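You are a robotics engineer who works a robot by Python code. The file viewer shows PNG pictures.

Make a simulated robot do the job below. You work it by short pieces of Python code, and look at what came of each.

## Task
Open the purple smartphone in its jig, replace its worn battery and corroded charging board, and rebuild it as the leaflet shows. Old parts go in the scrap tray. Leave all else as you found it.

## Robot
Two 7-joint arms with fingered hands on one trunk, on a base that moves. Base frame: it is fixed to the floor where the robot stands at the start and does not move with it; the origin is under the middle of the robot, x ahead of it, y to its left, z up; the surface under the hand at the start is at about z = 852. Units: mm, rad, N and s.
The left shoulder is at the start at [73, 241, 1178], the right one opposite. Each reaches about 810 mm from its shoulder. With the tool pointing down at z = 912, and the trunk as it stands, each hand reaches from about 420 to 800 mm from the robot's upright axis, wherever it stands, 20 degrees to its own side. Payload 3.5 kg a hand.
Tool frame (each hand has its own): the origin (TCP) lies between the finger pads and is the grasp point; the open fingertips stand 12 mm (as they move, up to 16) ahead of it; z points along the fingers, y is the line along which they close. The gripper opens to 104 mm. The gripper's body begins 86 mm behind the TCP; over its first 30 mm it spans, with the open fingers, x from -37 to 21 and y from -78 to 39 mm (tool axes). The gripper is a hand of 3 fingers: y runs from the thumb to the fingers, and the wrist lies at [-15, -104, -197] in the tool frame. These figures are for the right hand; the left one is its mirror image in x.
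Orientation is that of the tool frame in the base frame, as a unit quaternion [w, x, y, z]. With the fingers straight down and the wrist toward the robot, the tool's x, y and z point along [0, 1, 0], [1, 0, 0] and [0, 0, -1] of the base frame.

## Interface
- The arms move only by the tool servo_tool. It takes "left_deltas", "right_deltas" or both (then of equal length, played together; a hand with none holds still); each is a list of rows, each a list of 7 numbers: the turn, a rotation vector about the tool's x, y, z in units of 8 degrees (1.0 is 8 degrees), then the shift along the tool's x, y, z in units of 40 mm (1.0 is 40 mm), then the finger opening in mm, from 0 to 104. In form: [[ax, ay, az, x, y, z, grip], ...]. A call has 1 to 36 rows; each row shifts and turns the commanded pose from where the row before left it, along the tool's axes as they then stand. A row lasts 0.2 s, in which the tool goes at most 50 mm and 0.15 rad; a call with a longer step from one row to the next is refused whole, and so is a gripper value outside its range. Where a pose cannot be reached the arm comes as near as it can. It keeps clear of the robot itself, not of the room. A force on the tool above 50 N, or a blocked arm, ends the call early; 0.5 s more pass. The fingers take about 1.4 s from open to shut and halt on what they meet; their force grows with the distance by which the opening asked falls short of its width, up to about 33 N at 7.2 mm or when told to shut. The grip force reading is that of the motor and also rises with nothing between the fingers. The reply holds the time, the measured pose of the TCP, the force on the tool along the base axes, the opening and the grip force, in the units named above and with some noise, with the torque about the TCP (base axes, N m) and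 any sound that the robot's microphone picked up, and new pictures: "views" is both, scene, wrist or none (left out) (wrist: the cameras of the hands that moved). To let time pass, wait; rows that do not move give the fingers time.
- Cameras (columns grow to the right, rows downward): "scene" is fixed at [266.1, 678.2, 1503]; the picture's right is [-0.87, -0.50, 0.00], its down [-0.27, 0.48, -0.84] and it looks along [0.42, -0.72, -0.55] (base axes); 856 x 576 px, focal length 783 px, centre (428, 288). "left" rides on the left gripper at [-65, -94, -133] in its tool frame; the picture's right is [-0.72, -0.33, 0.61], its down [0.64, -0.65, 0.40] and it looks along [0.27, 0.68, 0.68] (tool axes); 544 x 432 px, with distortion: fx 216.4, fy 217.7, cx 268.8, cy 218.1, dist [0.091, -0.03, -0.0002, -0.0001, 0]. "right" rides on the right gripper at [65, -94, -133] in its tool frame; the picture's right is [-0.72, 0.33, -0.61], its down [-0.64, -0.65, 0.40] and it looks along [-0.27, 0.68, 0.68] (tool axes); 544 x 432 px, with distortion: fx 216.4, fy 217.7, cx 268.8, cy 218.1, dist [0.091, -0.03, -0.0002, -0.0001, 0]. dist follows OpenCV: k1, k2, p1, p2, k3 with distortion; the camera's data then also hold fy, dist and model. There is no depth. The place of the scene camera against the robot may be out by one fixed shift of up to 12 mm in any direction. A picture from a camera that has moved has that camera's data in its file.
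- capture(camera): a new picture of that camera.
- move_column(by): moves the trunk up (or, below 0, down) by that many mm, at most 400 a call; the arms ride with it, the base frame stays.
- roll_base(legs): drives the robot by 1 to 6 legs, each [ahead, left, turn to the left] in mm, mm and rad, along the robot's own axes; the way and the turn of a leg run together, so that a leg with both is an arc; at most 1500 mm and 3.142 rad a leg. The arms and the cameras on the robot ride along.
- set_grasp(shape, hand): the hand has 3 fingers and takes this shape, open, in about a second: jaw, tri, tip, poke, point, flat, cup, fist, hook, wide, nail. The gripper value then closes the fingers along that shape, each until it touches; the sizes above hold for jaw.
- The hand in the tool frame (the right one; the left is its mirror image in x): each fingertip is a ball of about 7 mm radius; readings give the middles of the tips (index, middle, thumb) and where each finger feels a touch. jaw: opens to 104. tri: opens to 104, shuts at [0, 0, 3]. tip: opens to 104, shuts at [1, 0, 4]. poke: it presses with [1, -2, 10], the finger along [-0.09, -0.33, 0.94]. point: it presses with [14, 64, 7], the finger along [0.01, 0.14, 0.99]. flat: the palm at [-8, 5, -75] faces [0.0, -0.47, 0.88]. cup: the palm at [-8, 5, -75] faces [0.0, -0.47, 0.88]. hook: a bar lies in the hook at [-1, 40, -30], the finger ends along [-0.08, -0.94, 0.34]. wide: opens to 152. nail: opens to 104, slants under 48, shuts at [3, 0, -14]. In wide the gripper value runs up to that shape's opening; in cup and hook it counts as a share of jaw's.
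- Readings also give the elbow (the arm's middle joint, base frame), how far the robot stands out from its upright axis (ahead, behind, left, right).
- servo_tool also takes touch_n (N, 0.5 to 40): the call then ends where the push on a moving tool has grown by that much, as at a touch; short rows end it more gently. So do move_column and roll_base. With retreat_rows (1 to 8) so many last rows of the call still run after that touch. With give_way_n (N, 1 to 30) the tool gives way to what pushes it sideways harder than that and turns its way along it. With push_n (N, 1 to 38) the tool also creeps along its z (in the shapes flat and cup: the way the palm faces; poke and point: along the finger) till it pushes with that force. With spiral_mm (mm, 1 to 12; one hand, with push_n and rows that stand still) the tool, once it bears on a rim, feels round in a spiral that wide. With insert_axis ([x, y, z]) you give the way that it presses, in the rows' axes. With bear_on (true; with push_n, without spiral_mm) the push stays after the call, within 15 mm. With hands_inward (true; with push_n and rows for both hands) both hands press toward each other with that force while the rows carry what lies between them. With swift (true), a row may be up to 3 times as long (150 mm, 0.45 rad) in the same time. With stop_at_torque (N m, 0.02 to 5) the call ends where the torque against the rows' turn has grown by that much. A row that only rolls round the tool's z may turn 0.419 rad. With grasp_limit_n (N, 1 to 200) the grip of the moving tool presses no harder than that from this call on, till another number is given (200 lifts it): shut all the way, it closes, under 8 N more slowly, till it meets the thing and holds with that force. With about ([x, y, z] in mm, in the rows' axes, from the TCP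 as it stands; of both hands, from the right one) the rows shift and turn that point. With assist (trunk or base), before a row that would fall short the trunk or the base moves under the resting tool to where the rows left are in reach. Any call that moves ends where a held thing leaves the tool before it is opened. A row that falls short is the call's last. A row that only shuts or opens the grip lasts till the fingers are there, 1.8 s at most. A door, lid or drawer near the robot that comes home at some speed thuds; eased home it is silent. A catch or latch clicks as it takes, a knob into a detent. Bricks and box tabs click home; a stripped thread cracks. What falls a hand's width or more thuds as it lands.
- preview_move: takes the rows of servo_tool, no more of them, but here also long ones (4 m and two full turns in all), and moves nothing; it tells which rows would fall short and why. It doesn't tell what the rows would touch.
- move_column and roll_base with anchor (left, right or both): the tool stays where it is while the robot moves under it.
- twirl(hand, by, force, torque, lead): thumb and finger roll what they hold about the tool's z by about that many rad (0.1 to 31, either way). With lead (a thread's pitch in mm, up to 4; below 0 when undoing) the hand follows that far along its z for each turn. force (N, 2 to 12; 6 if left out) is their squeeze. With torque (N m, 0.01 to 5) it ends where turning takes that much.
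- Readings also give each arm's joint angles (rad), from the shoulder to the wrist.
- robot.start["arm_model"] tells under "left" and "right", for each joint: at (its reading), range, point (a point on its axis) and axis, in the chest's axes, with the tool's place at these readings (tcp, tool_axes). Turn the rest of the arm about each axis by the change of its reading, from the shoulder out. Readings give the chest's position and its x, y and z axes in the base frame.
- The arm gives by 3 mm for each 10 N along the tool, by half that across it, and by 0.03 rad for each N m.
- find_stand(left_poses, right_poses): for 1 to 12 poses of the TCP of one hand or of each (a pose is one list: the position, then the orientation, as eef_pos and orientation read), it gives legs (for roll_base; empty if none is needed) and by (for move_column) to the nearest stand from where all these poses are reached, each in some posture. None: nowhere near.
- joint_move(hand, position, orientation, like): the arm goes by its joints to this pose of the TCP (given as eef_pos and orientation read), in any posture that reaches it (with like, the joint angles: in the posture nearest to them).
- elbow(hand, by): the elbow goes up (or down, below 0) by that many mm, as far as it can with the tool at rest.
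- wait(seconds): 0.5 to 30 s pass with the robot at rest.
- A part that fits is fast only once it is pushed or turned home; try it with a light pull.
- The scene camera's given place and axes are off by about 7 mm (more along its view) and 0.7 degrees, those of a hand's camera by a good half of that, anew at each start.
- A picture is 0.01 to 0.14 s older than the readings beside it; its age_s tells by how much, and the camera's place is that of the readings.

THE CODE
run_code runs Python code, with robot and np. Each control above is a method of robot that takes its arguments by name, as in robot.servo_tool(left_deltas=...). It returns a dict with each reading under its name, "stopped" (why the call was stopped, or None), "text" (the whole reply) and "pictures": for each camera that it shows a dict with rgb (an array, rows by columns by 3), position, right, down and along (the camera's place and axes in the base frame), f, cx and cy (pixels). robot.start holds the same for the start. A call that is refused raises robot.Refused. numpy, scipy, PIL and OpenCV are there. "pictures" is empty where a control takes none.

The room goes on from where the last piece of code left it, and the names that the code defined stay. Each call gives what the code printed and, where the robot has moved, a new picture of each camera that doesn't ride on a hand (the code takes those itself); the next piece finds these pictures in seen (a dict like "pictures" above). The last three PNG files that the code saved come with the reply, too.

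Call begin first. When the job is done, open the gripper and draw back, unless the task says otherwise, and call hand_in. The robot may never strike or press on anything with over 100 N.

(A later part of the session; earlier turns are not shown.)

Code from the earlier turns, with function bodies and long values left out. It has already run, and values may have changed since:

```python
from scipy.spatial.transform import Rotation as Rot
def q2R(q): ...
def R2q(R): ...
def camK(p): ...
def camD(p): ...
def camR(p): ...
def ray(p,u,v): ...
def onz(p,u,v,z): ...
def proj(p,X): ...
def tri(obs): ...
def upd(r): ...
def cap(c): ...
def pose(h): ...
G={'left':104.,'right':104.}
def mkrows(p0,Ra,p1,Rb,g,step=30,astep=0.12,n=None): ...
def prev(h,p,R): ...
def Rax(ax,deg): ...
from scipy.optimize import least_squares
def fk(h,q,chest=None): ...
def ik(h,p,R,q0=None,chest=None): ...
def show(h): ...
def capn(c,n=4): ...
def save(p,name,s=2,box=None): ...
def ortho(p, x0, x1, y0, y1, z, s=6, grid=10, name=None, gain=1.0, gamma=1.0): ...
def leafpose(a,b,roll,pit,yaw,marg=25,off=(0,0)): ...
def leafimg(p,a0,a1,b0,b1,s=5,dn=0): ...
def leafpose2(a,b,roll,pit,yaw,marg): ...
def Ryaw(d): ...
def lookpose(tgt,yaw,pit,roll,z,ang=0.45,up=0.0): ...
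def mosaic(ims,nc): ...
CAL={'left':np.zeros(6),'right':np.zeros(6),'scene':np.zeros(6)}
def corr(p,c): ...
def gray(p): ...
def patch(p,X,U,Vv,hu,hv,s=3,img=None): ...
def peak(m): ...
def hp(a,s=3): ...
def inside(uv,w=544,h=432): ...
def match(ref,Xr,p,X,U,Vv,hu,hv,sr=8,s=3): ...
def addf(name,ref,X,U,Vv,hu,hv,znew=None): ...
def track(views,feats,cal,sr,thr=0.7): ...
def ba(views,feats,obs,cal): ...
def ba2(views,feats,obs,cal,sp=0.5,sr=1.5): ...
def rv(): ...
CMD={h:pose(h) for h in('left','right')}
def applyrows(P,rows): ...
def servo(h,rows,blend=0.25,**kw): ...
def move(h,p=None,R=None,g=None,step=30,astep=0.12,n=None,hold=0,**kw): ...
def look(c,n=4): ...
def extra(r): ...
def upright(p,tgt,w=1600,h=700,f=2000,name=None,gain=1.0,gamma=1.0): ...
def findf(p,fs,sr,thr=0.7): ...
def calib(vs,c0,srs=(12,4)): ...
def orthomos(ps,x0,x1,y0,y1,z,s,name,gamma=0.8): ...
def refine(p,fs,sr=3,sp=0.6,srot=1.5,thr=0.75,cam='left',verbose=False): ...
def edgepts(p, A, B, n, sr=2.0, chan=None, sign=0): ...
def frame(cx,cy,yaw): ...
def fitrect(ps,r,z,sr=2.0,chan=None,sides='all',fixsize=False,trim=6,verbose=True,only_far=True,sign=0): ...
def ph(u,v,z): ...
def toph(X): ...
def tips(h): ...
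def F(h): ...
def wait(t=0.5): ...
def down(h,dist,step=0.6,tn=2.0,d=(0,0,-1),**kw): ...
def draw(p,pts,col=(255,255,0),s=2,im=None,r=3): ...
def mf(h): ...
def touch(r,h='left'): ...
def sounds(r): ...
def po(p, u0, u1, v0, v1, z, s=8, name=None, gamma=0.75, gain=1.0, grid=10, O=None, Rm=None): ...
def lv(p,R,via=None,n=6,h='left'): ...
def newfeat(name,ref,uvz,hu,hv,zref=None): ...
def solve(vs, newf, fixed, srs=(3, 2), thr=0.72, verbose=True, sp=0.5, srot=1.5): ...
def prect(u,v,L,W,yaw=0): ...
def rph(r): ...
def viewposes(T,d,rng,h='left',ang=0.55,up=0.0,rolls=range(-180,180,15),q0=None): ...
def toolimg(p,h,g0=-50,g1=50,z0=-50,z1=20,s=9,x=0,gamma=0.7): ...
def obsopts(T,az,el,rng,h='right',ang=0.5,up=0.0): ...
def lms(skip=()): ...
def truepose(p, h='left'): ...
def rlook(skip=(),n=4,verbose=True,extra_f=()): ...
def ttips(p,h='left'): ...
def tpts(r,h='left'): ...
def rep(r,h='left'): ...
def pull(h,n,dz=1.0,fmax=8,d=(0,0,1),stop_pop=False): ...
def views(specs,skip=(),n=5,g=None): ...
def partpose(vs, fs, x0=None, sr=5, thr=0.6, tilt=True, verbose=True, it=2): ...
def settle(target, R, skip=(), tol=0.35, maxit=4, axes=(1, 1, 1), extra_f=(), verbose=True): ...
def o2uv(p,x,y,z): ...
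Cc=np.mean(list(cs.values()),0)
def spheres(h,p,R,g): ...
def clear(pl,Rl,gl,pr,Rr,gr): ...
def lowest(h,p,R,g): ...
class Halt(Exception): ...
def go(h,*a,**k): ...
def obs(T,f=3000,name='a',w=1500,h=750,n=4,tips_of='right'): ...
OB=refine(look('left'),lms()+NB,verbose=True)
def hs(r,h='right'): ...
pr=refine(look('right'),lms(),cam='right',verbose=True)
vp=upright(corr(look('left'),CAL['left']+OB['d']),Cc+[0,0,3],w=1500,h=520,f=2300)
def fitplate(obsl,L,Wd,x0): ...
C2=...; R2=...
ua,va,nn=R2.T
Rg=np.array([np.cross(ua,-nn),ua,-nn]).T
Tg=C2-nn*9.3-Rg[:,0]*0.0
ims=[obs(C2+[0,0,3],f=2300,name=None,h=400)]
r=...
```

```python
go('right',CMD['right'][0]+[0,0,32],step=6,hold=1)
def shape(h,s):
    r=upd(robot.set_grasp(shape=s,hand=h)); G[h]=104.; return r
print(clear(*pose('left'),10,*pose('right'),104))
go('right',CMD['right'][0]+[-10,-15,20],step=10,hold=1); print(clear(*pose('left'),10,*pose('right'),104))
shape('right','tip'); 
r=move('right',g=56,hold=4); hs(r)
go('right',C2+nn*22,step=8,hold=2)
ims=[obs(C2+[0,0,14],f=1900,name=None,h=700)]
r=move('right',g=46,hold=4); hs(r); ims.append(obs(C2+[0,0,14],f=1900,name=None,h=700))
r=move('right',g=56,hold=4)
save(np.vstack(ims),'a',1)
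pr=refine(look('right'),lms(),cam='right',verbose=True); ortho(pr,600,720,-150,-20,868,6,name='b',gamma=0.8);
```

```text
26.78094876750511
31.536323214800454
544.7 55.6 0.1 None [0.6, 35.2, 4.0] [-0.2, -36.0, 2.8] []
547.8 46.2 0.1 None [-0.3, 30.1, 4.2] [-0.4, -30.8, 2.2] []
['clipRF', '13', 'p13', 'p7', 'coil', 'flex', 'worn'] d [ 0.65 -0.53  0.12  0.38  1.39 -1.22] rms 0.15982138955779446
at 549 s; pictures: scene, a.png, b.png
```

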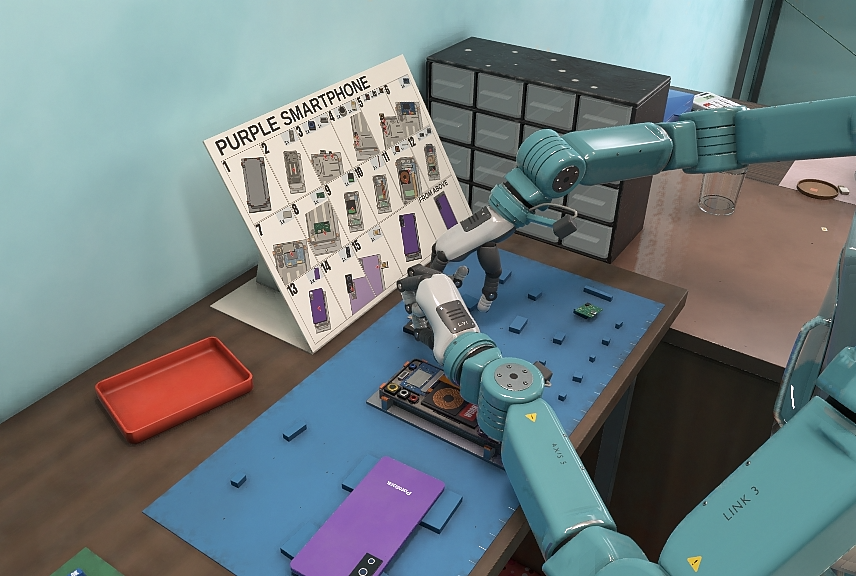

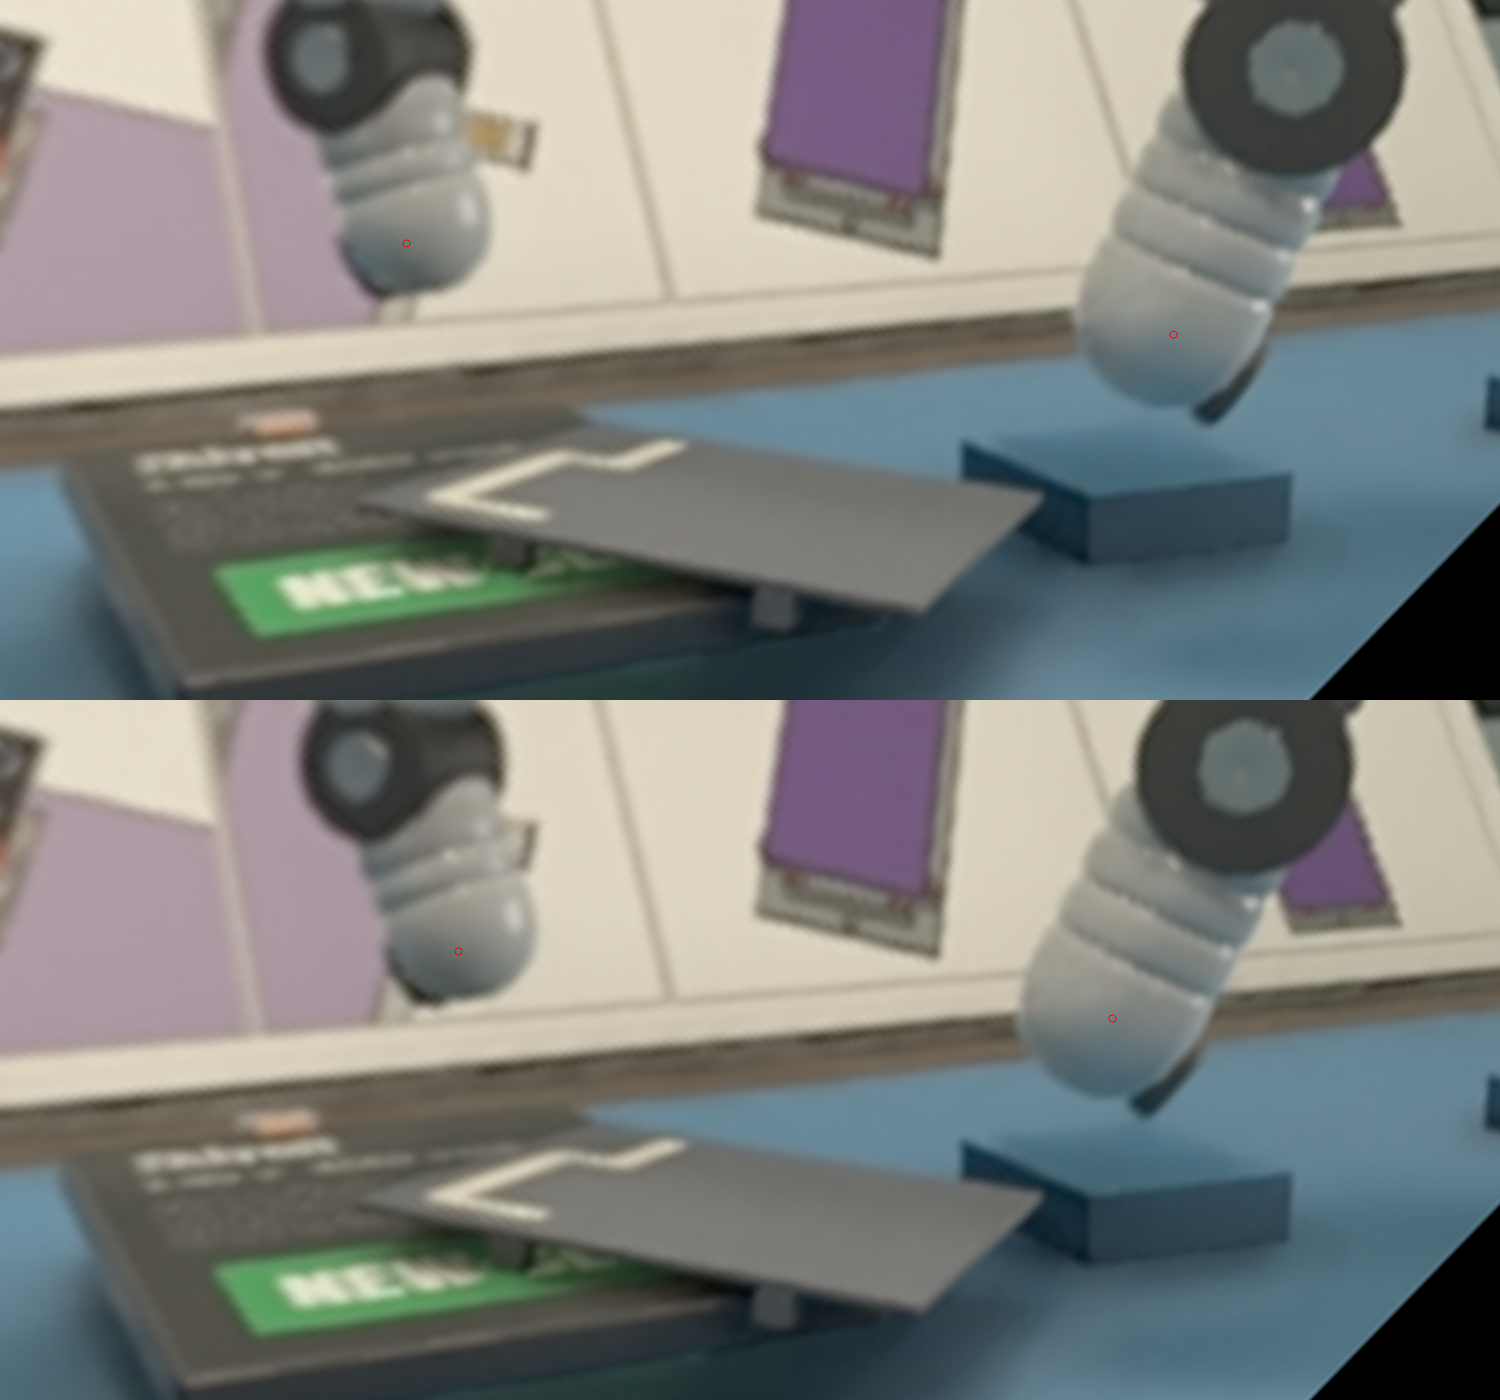

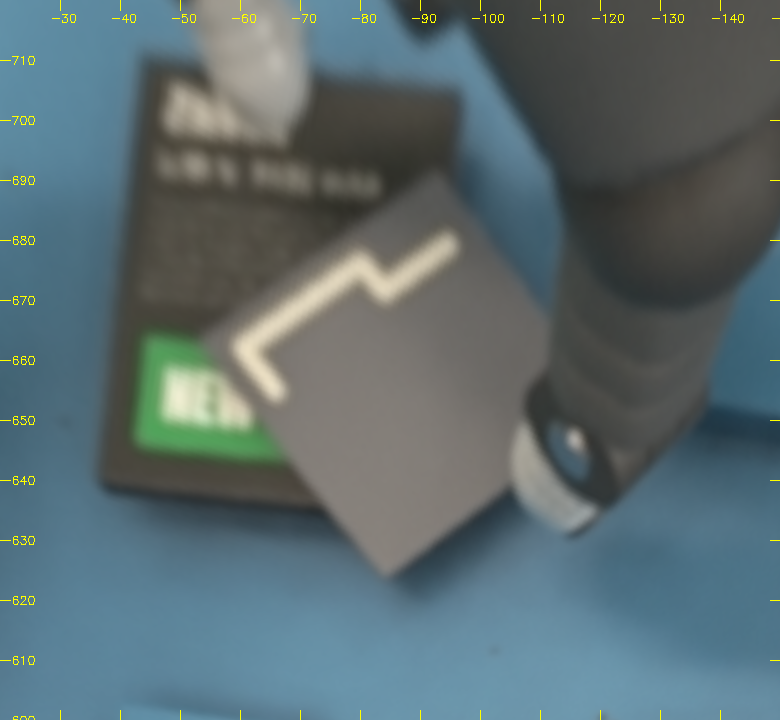

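```python
C2=C2+np.array([1.2,1.2,0])
Rg2=Rot.from_rotvec(-va*np.radians(3)).as_matrix()@Rg; print(Rg2[:,1])
go('right',C2+nn*14,Rg2,step=4,hold=2)
r=down('right',12,step=0.6,tn=1.5,d=-nn); r=move('right',hold=3); hs(r); print(pose('right')[0],r['right_mean force'])
r=move('right',g=25,hold=5,grasp_limit_n=4,blend=0); hs(r)
ims=[obs(C2+[0,0,3],f=2300,name=None,h=400)]
r=move('right',CMD['right'][0]+[0,0,4],step=1,hold=3,blend=0); hs(r); ims.append(obs(C2+[0,0,5],f=2300,name=None,h=400))
for i in range(6):
    if not touch(r,'right'): break
    r=wait(5); hs(r)
    if i in(2,5): ims.append(obs(C2+[0,0,5],f=2300,name=None,h=400))
save(np.vstack(ims),'a',1)
```

```text
[0.77 0.62 0.13]
STOPPED: stopped in row 21 (right hand): the force on the tool changed by as much as was asked; the commanded pose now lies on the row's line, as far along as the tool got
556.2 56.2 0.0 None [-0.6, 34.7, 3.7] [-0.3, -35.9, 3.7] []
[660.7 -86.6 870.4] [0.1, 0.2, 0.43]
558.2 28.8 4.4 right_touch: [[1.2, 21.3, 10.7], -, -] [-0.1, 21.4, 4.2] [0.7, -19.5, 2.3] []
560.0 24.6 0.0 None [-0.6, 17.4, 4.1] [-1.2, -20.2, 3.0] []
at 560 s; pictures: scene, a.png
```

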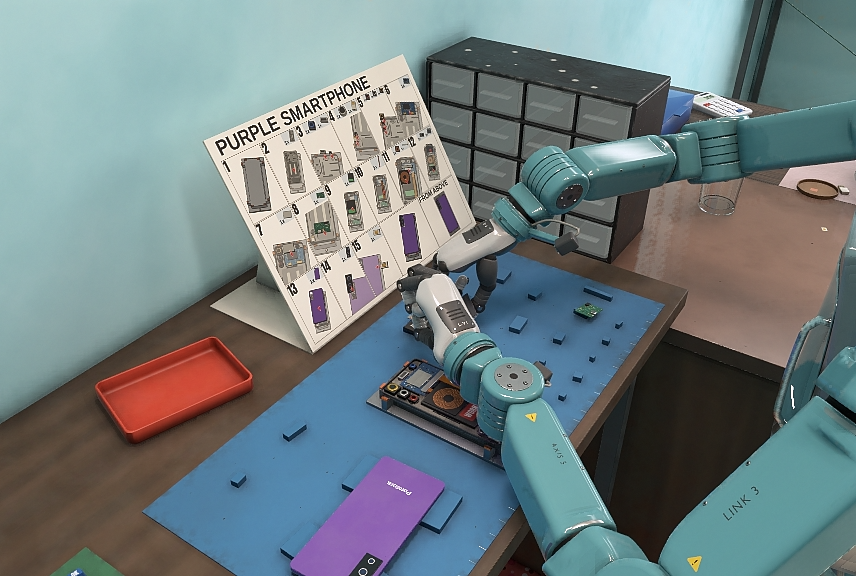

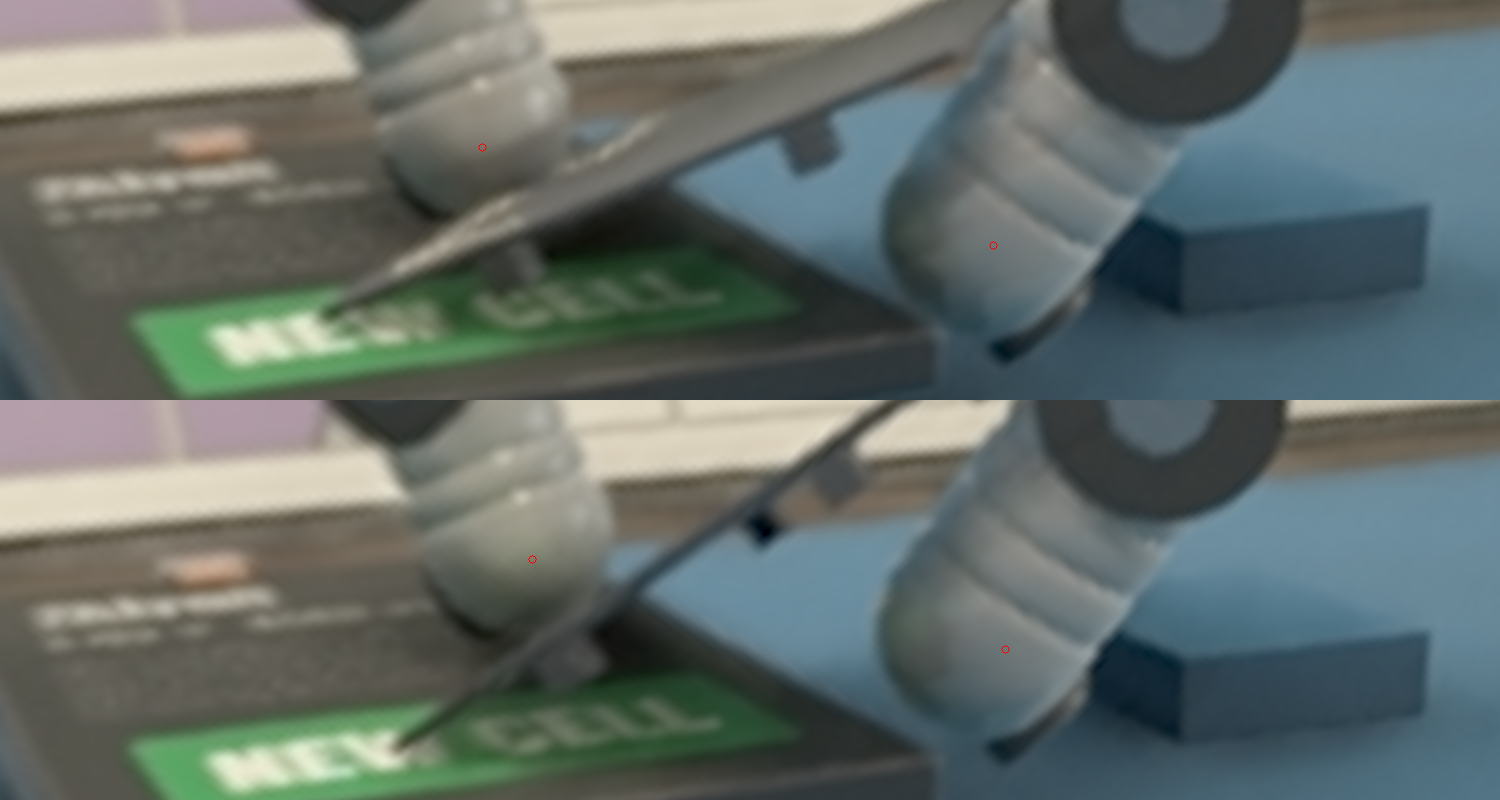

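```python
for g in [30,36,42,48,54,60,66]:
    r=move('right',g=g,hold=2,blend=0)
hs(r); ims=[obs(C2+[0,0,5],f=2000,name=None,h=500)]
go('right',CMD['right'][0]+[0,0,25],step=4,hold=2); ims.append(obs(C2+[0,0,5],f=2000,name=None,h=500)); save(np.vstack(ims),'a',1)
pr=refine(look('right'),lms(),cam='right',verbose=True); ortho(pr,600,720,-150,-20,868,6,name='b',gamma=0.8);
```

```text
567.0 63.7 0.2 None [-0.1, 40.1, 4.1] [-0.1, -40.8, 3.0] []
['clipRF', '13', 'p7', 'coil', 'flex', 'worn'] d [ 0.36 -1.4  -0.07 -1.07  1.58 -0.57] rms 0.1824403909883526
at 569 s; pictures: scene, a.png, b.png
```

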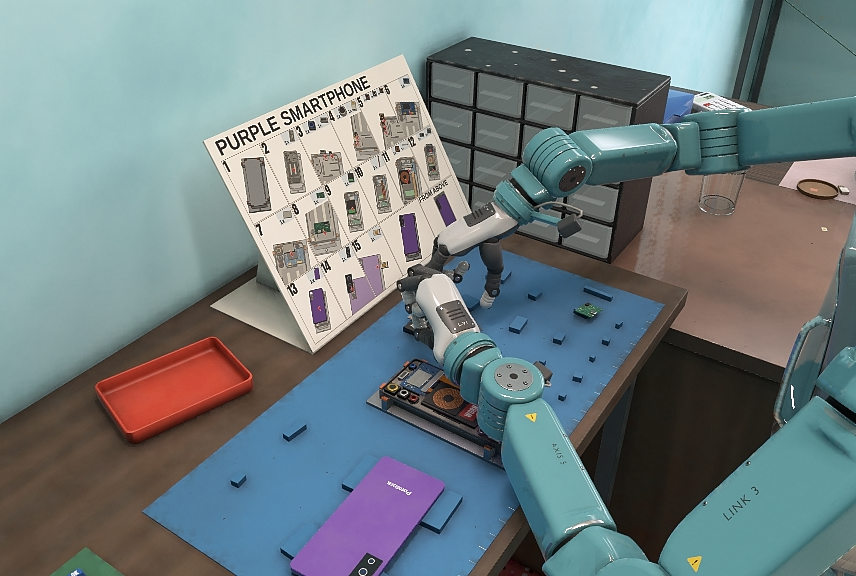

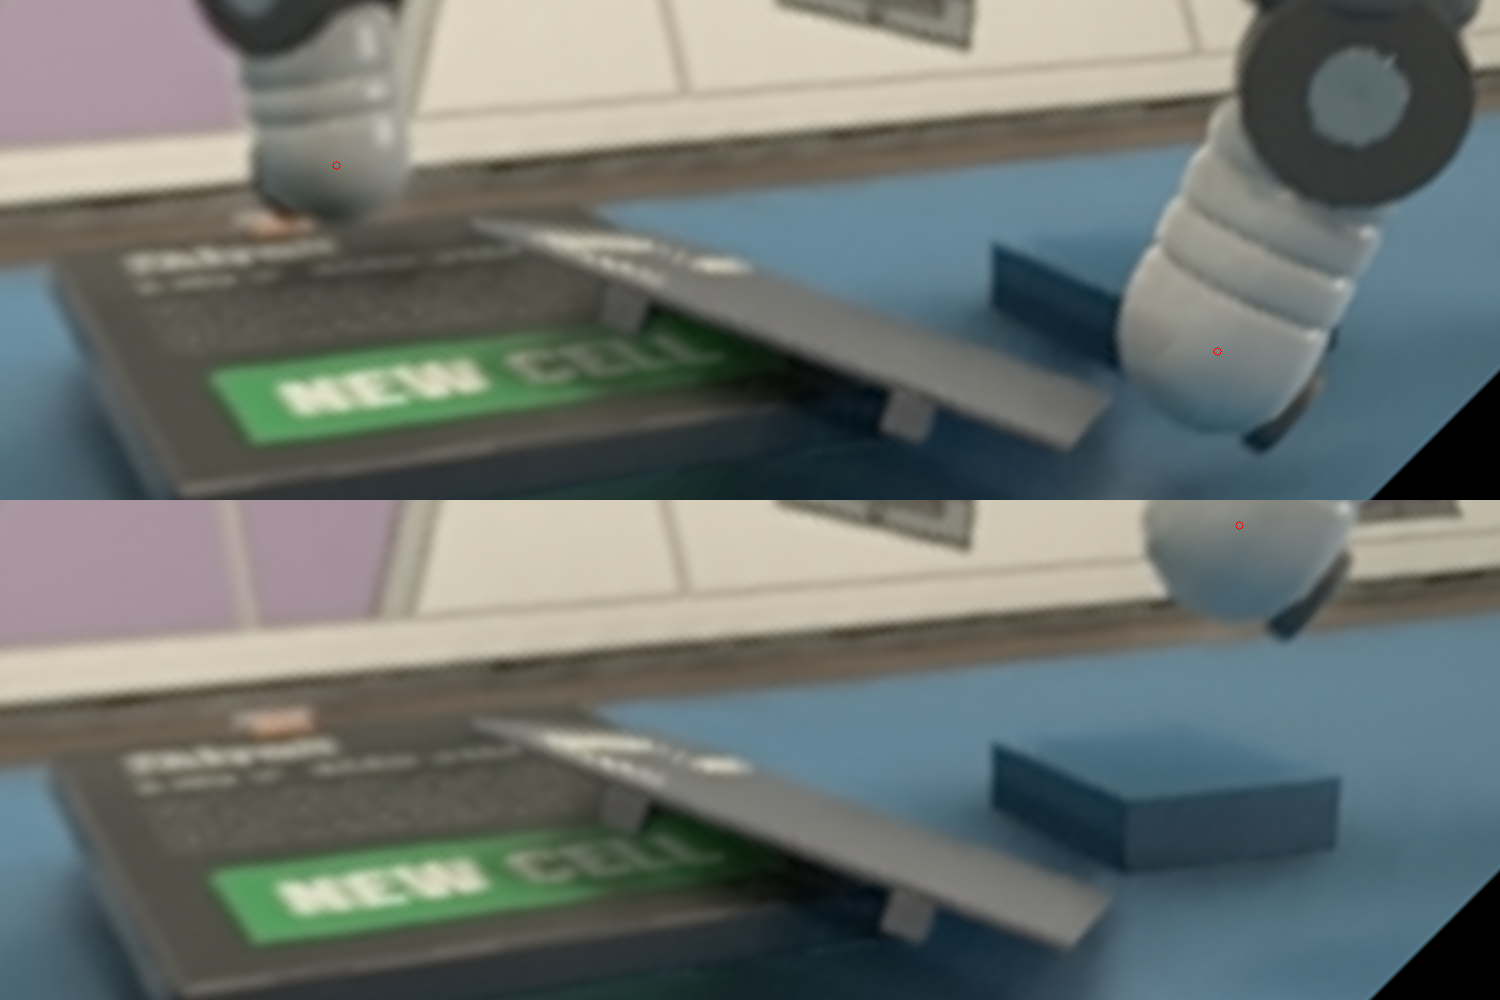

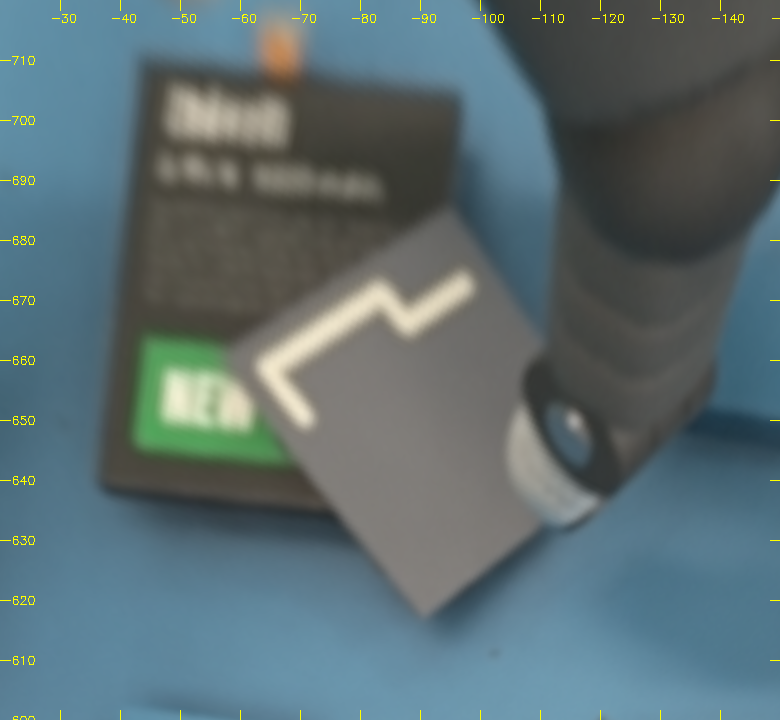

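```python
vp=upright(corr(look('left'),CAL['left']+OB['d']),C2+[0,0,5],w=1500,h=500,f=2000)
C3,R3=fitplate([(vp,'FL',(470,218)),(vp,'NR',(1112,400)),(vp,'NL',(1072,448)),(pr,'FL',o2uv(pr,720-357/6,-20-222/6,868)),(pr,'FR',o2uv(pr,720-204/6,-20-450/6,868)),(pr,'NL',o2uv(pr,720-619/6,-20-425/6,868))],47.35,50.65,np.r_[650,-95,865,0,0,0.6])
ua,va,nn=R3.T; print(ua,nn,C3+ua*23.7,C3-ua*23.7)
Rg=np.array([np.cross(ua,-nn),ua,-nn]).T; Tg=C3-nn*8.3
go('right',CMD['right'][0]+[-10,-15,15],step=8); shape('right','nail'); go('right',g=48,hold=4)
print(clear(*pose('left'),10,Tg,Rg,48),lowest('right',Tg,Rg,48))
go('right',Tg+nn*25,Rg,step=8,hold=1); go('right',Tg+nn*5,step=3,hold=2)
r=move('right',Tg,step=0.6,touch_n=2); r=move('right',hold=3); print(pose('right')[0]-Tg,touch(r,'right'),r['right_mean force'])
def plateintool(h,cam_p):
    pt,Rt=truepose(cam_p,h); return [Rt.T@(C3+ua*s_*23.7-nn*0.4-pt) for s_ in(1,-1)]
pr=refine(look('right'),lms(),cam='right'); print(plateintool('right',pr))
obs(C3+[0,0,3],f=2300);
```

```text
plate [653.58 -92.34 865.71] [ 19.26 -10.1   42.84] res 0.6521101136395941
[0.72 0.64 0.27] [-0.04 -0.36  0.93] [670.68 -77.29 872.23] [ 636.47 -107.39  859.2 ]
48.40702601307676 [872. 881. 901. 918. 873. 909. 855. 854. 873. 892. 919. 940. 949. 957.]
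[-1.69 -0.55  0.42] None [-0.26, -0.23, -0.03]
[array([-1.2 , 24.39, -6.85]), array([ -1.14, -23.01,  -6.74])]
at 580 s; pictures: scene, a.png
```

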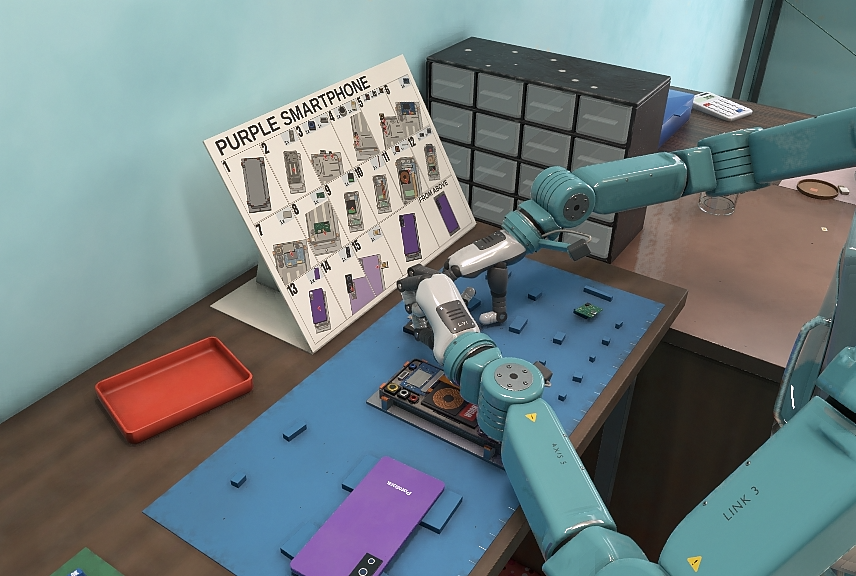

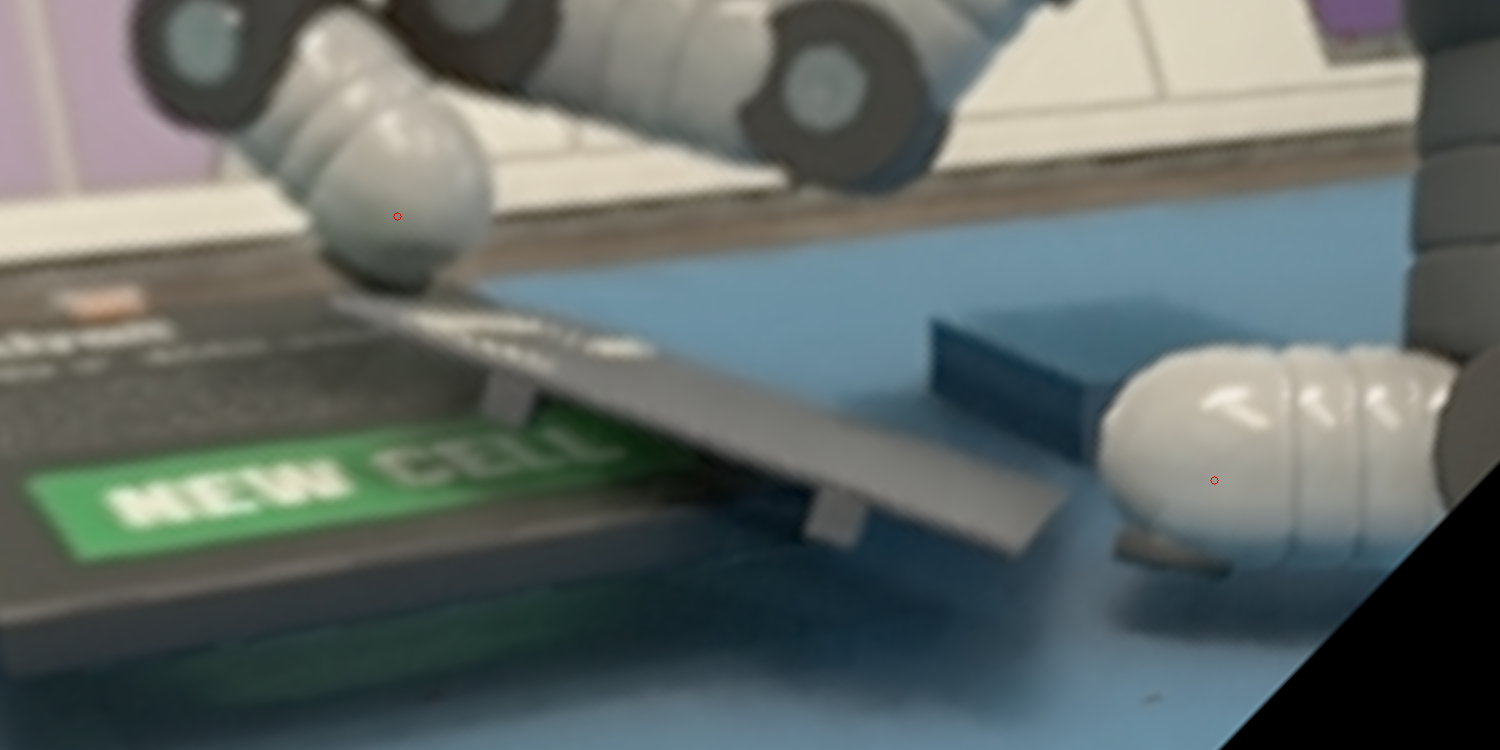

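```python
r=move('right',CMD['right'][0]-nn*1.3+ua*1.2,step=0.6,touch_n=2,blend=0); r=move('right',hold=3,blend=0); print(touch(r,'right'),r['right_mean force'])
pr=refine(look('right'),lms(),cam='right'); print(plateintool('right',pr))
obs(C3+[0,0,3],f=2300);
RB=Ryaw(40); print(prev('right',[667.5,-236.5,856],RB))
```

```text
None [0.12, 0.19, -0.09]
[array([-2.46, 21.8 , -8.87]), array([ -2.37, -25.6 ,  -8.72])]
every row is in reach
right fingertips at the last pose, as now bent (base frame): [[691.0, -217.0, 869.0], [670.0, -247.0, 902.0], [643.0, -258.0, 869.0]]
at 582 s; pictures: scene, a.png
```

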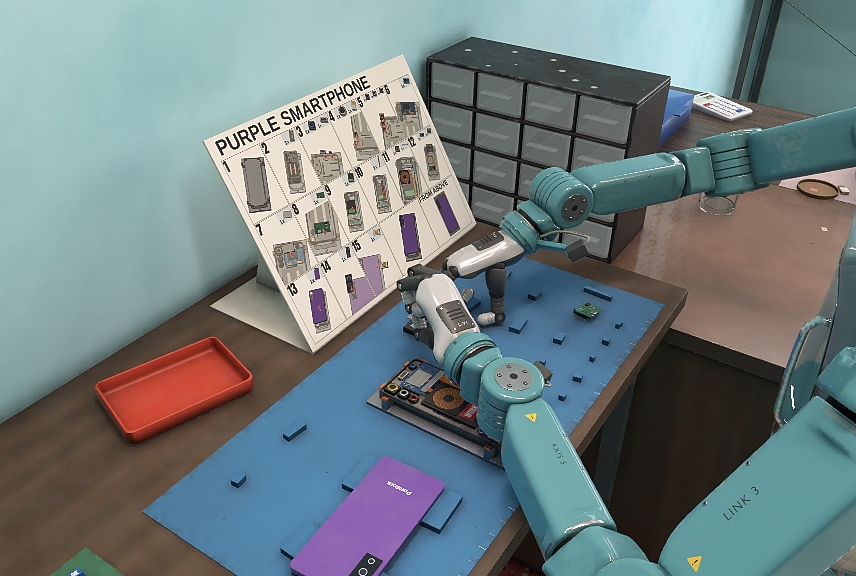

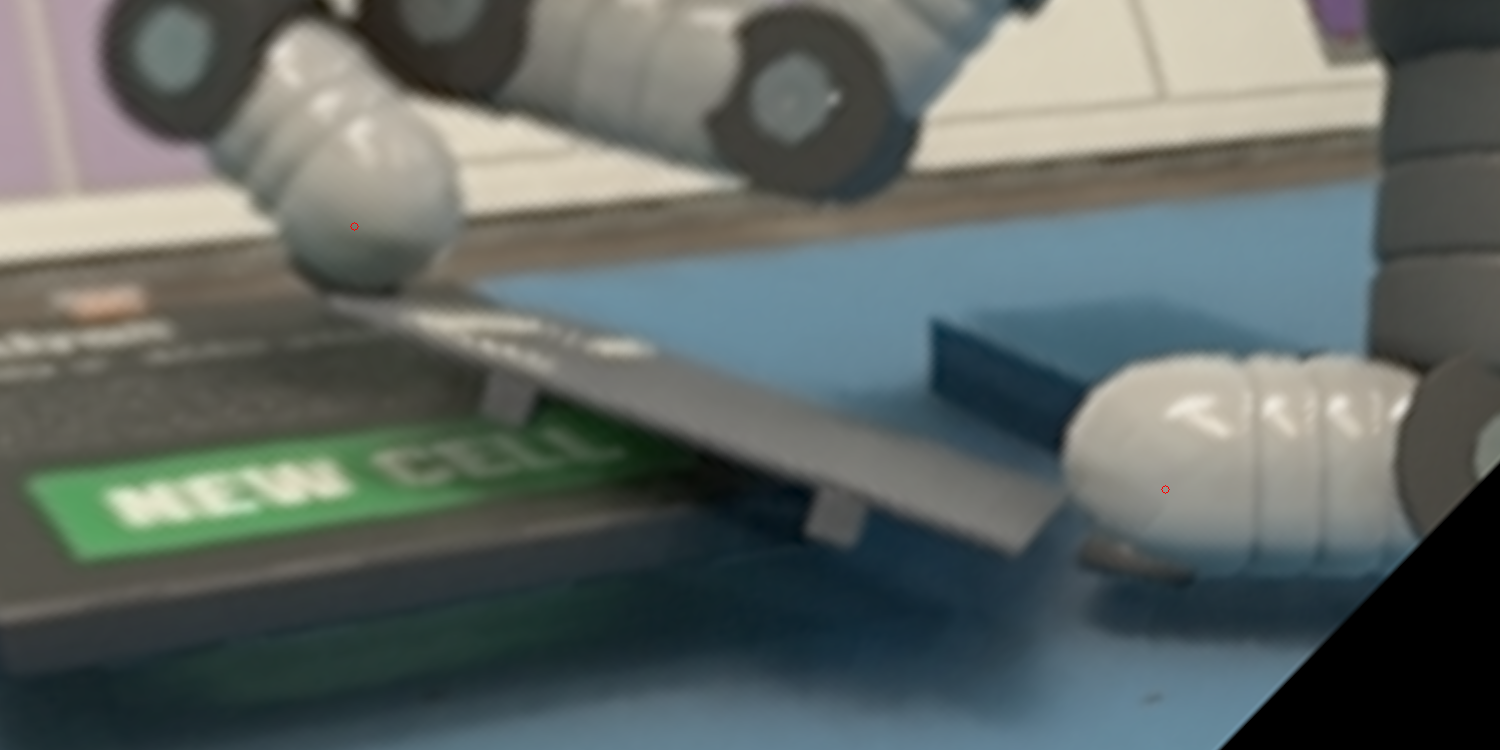

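```python
from scipy.spatial.transform import Slerp
def pathrows(h,wps,g=None):
    # wps: list of (p,R,nrows); smooth start and stop on each leg
    g=G[h] if g is None else g
    p0,Ra=CMD[h];rows=[]
    for p,R,n in wps:
        p=np.array(p,float);R=Ra if R is None else R
        sl=Slerp([0,1],Rot.from_matrix([Ra,R]));pp,RR=p0,Ra
        for i in range(1,n+1):
            t=i/n;s_=0.5-0.5*np.cos(np.pi*t)
            pn=p0+(p-p0)*s_;Rn=sl(s_).as_matrix()
            rows+=mkrows(pp,RR,pn,Rn,g,n=1);pp,RR=pn,Rn
        p0,Ra=p,R
    return rows
def held(r,h): 
    t=touch(r,h); return bool(t) and len(tpts(r,h))>=2 and not r['stopped']
r=move('right',g=20,hold=1,grasp_limit_n=5,blend=0); hs(r)
if held(r,'right'):
    b=CMD['right'][0]
    r=servo('right',pathrows('right',[(b+[0,-2,15],None,4),([667.5+1.5,-236.5+1,866],RB,11),([667.5+1.5,-236.5+1,857],None,3)]),blend=0); hs(r)
    if held(r,'right'):
        r=down('right',7,step=0.8,tn=1.2); hs(r); print(pose('right')[0],F('right'))
pr=look('right',2); upright(pr,[667,-236,862],w=1200,h=900,f=1800,name='a',gamma=0.75);
```

```text
583.0 41.8 5.0 right_touch: [[-2.9, 24.7, -7.6], -, [4.2, -23.3, -8.0]] [0.1, 28.0, -13.7] [2.7, -28.3, -15.1] []
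STOPPED: stopped in row 10 (right hand): the held thing left the tool; the commanded pose is now the measured one
585.4 26.5 0.0 None [1.5, 18.3, -14.6] [2.6, -22.0, -15.0] []
at 586 s; pictures: scene, a.png
```

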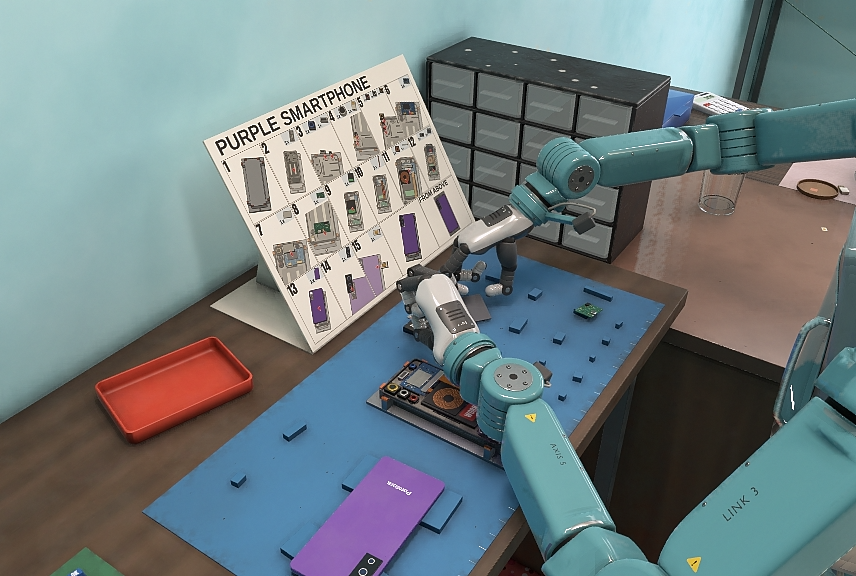

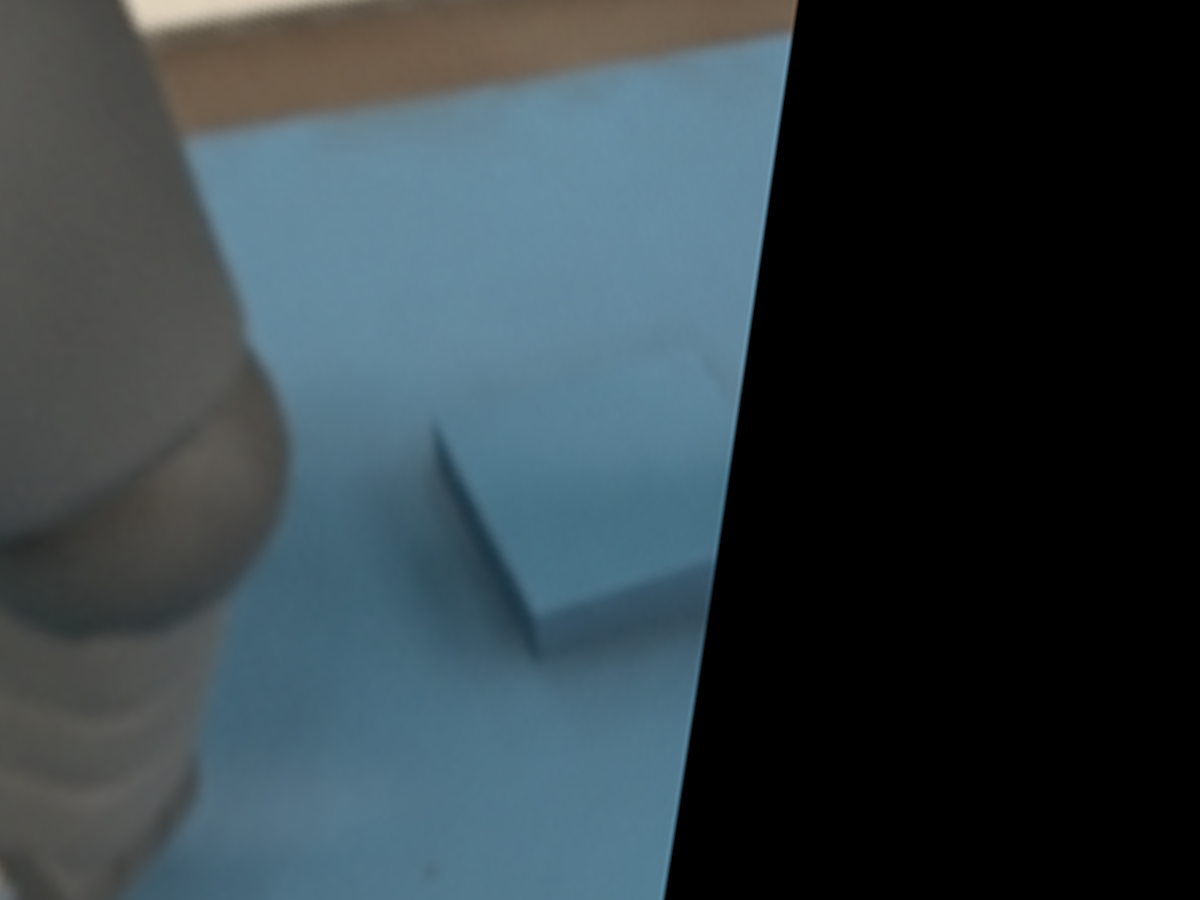

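```python
go('right',CMD['right'][0]+[-20,-50,45],Ryaw(30),step=10,hold=2)
go('left',CMD['left'][0]+[0,10,30],step=10)
Tp=np.array([665,-140,860])
go('right',[600,-280,1000],Ryaw(30)); go('right',[480,-380,1130],Ryaw(30))
W=views([(Tp,-10,0,0,900,.6,-.2),(Tp,-70,0,0,900,.5,-.1),(Tp,-20,35,0,895,.35,0)],g=20)
save(np.hstack([ortho(w,610,720,-190,-80,861.5,7,gamma=0.75) for w in W[:2]]),'a',1)
up2=upright(W[2],Tp,w=1400,h=700,f=2400,name='b',gamma=0.75);
```

```text
unreach [ 742.1  -137.88  900.  ]
Traceback (most recent call last):
  File "code71", line 8, in <module>
    up2=upright(W[2],Tp,w=1400,h=700,f=2400,name='b',gamma=0.75);
                ~^^^
IndexError: list index out of range
at 598 s; pictures: scene, a.png
```

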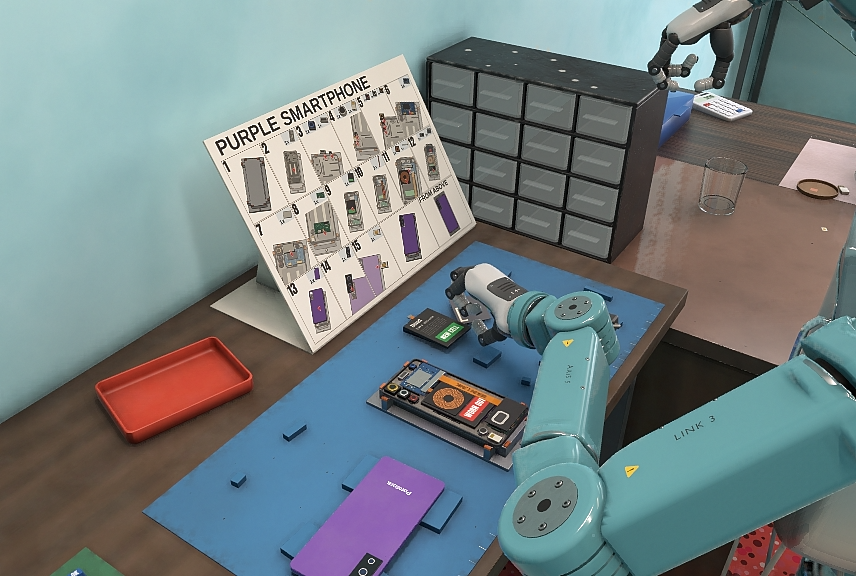

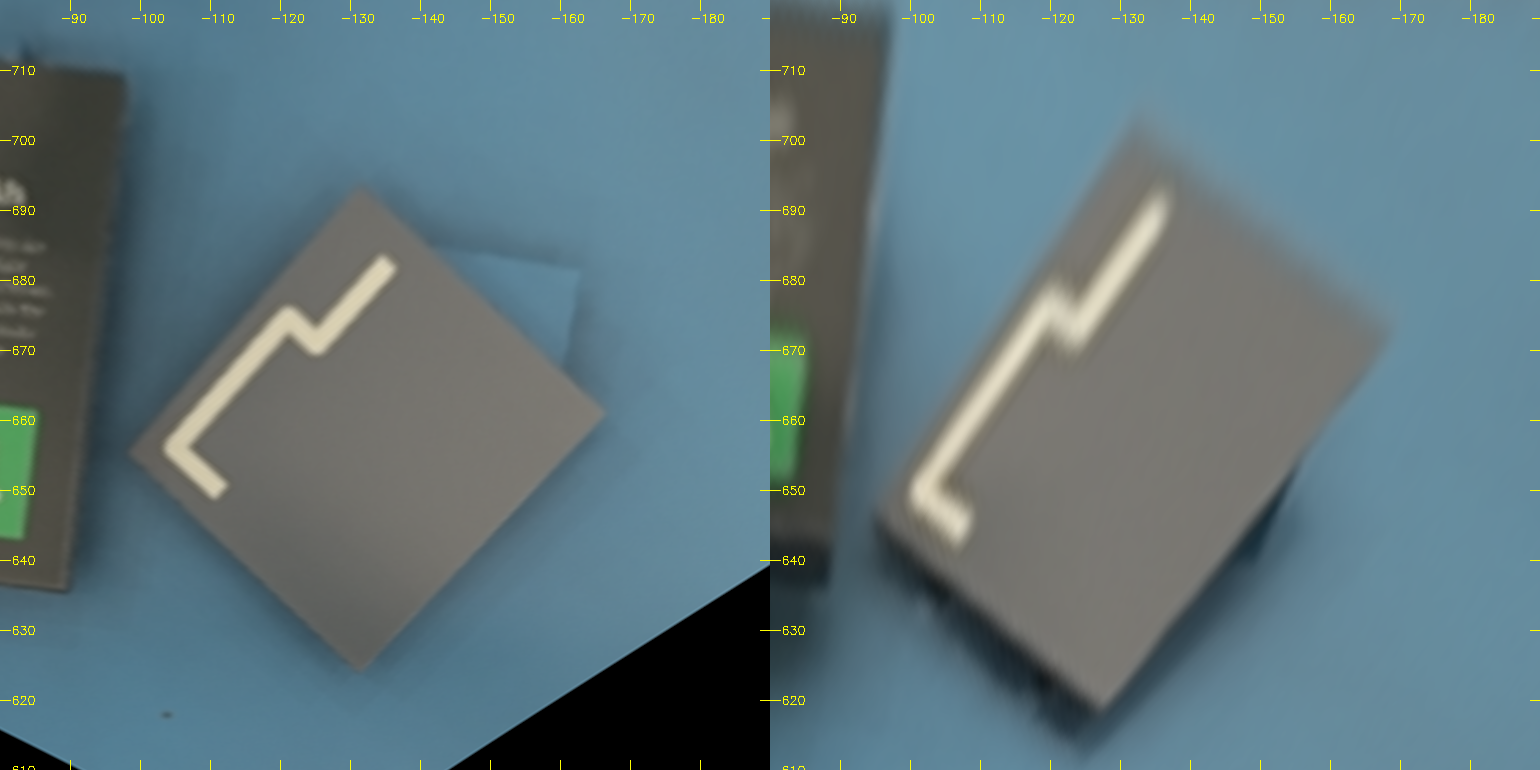

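```python
def oo(p,x,y,z=861.5): return proj(p,np.array([x,y,z]))
C4,R4=fitplate([(W[0],'FR',oo(W[0],693.7,-131.4)),(W[0],'FL',oo(W[0],655.3,-98.4)),(W[0],'NR',oo(W[0],661,-166.6)),(W[0],'NL',oo(W[0],624,-131.4)),(W[1],'FR',oo(W[1],704.3,-133)),(W[1],'FL',oo(W[1],647.1,-94.9)),(W[1],'NR',oo(W[1],673.4,-169.3)),(W[1],'NL',oo(W[1],618.3,-127.4))],47.35,50.65,np.r_[658,-132,861,0,0,0.8])
ua,va,nn=R4.T; print(ua,va,nn,[C4+a*23.7*s_ for a in(ua,va) for s_ in(1,-1)])
go('left',[640,-40,930],Ryaw(-20),g=10); go('left',[700,120,920],Ryaw(-90)); go('left',[700,130,852],step=10,hold=1)
r=down('left',10,step=0.6,tn=2); 
for k in range(2):
    r=move('left',CMD['left'][0]+[0,0,-1.5],step=0.5,hold=2,blend=0)
for k in range(5):
    r=move('left',CMD['left'][0]+[0,2.5,0],step=0.8,blend=0); r2=move('left',hold=1,blend=0); print('nail',r['left_ft_force'],r2['left_ft_force'],pose('left')[0],touch(r))
go('left',CMD['left'][0]+[0,0,50],step=10)
```

```text
plate [ 658.41 -130.59  861.71] [-10.87  -2.42  46.38] res 1.462954433290463
[ 0.69  0.72 -0.03] [-0.72  0.67 -0.18] [-0.11  0.15  0.98] [array([ 674.77, -113.46,  860.88]), array([ 642.06, -147.73,  862.53]), array([ 641.46, -114.62,  857.33]), array([ 675.37, -146.56,  866.08])]
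STOPPED: stopped in row 15 (left hand): the force on the tool changed by as much as was asked; the commanded pose now lies on the row's line, as far along as the tool got
nail [-1.2, -1.4, 5.9] [-1.7, -2.2, 7.5] [699.4 130.9 844.3] left_touch: [[-5.8, 13.9, -6.1], -, -]
nail [-0.8, -2.2, 6.4] [-0.1, -2.8, 7.2] [701.1 133.5 845.7] left_touch: [[-5.9, 10.8, -6.1], -, -]
nail [1.2, -2.3, 6.2] [0.8, -2.3, 6.9] [701.9 135.9 845.2] left_touch: [[-6.4, 11.5, -7.5], -, -]
nail [0.1, -2.2, 6.1] [-0.5, -1.3, 6.6] [699.5 137.7 845.2] left_touch: [[-7.0, 13.4, -8.2], -, -]
nail [-0.7, -2.0, 7.0] [-0.1, -1.9, 4.7] [698.8 141.3 844.6] left_touch: [[-5.9, 12.0, -6.7], -, -]
at 620 s; pictures: scene
```

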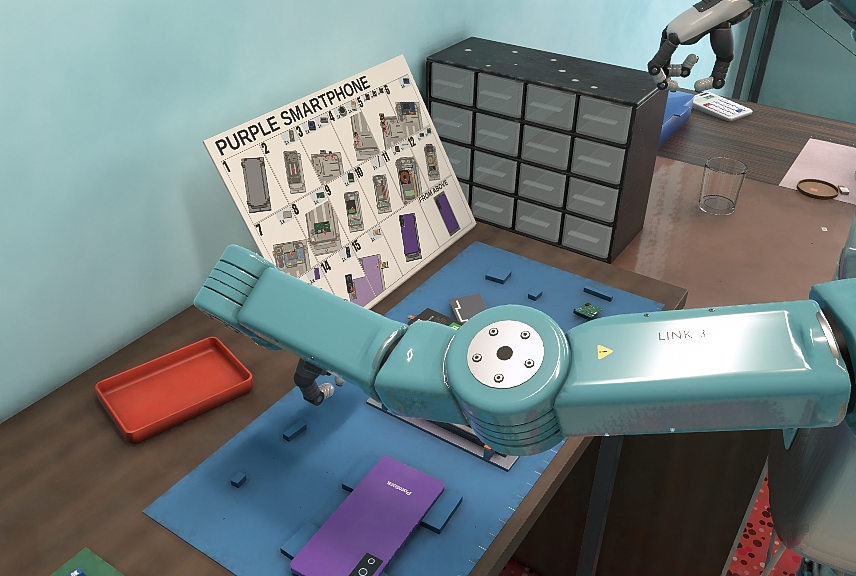

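```python
go('left',[700,186,910],Ryaw(-8),step=15); shape('left','tip'); go('left',[722,183,885],g=26,hold=3)
go('left',[722,183,869],step=4,hold=1); r=down('left',6,step=0.6,tn=1.5); print(pose('left')[0])
go('left',CMD['left'][0]+[0,0,0.8],hold=2,blend=0)
r=move('left',g=0,hold=4,grasp_limit_n=3,blend=0); hs(r,'left'); print(r['left_mean force'],pose('left')[0])
for k in range(6):
    r=move('left',CMD['left'][0]+Rax('z',-8)@[0,2.0,0],step=0.7,blend=0); print(r['left_ft_force'],pose('left')[0],r['left_finger_force'],touch(r))
r=move('left',g=26,hold=3); go('left',CMD['left'][0]+[0,0,50],step=10)
```

```text
STOPPED: stopped in row 10 (left hand): the force on the tool changed by as much as was asked; the commanded pose now lies on the row's line, as far along as the tool got
[722.3 184.2 865. ]
632.6 6.5 3.1 left_touch: [[-1.2, 4.8, 5.0], -, [0.2, -5.2, 5.7]] [-0.8, 10.1, 4.3] [0.2, -10.5, 3.7] []
[0.76, -0.1, 0.35] [722.7 183.2 865.9]
[2.6, -1.5, 0.9] [721.6 184.2 864.7] 3.0 left_touch: [[-0.7, 5.4, 4.6], -, [-0.3, -5.4, 5.7]]
[0.9, -3.4, 1.2] [723.6 185.4 865.3] 2.7 left_touch: [[-1.3, 5.1, 4.9], -, [-1.5, -5.0, 5.2]]
[1.7, -2.3, 1.5] [723.1 188.3 865.3] 3.0 left_touch: [[-1.0, 4.4, 6.3], -, [-1.0, -4.7, 6.5]]
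[1.4, -3.1, 2.9] [723.2 188.7 865.3] 2.8 left_touch: [[-1.7, 4.9, 5.7], -, [-0.8, -4.8, 6.0]]
[1.7, -3.4, 2.4] [723.6 192.2 866. ] 2.6 left_touch: [[-1.0, 4.8, 6.3], -, [-1.3, -5.3, 5.5]]
[0.2, -2.3, 2.3] [725.3 193.2 866.9] 2.6 left_touch: [[-1.1, 4.3, 6.1], -, [-1.0, -4.9, 6.2]]
at 642 s; pictures: scene
```

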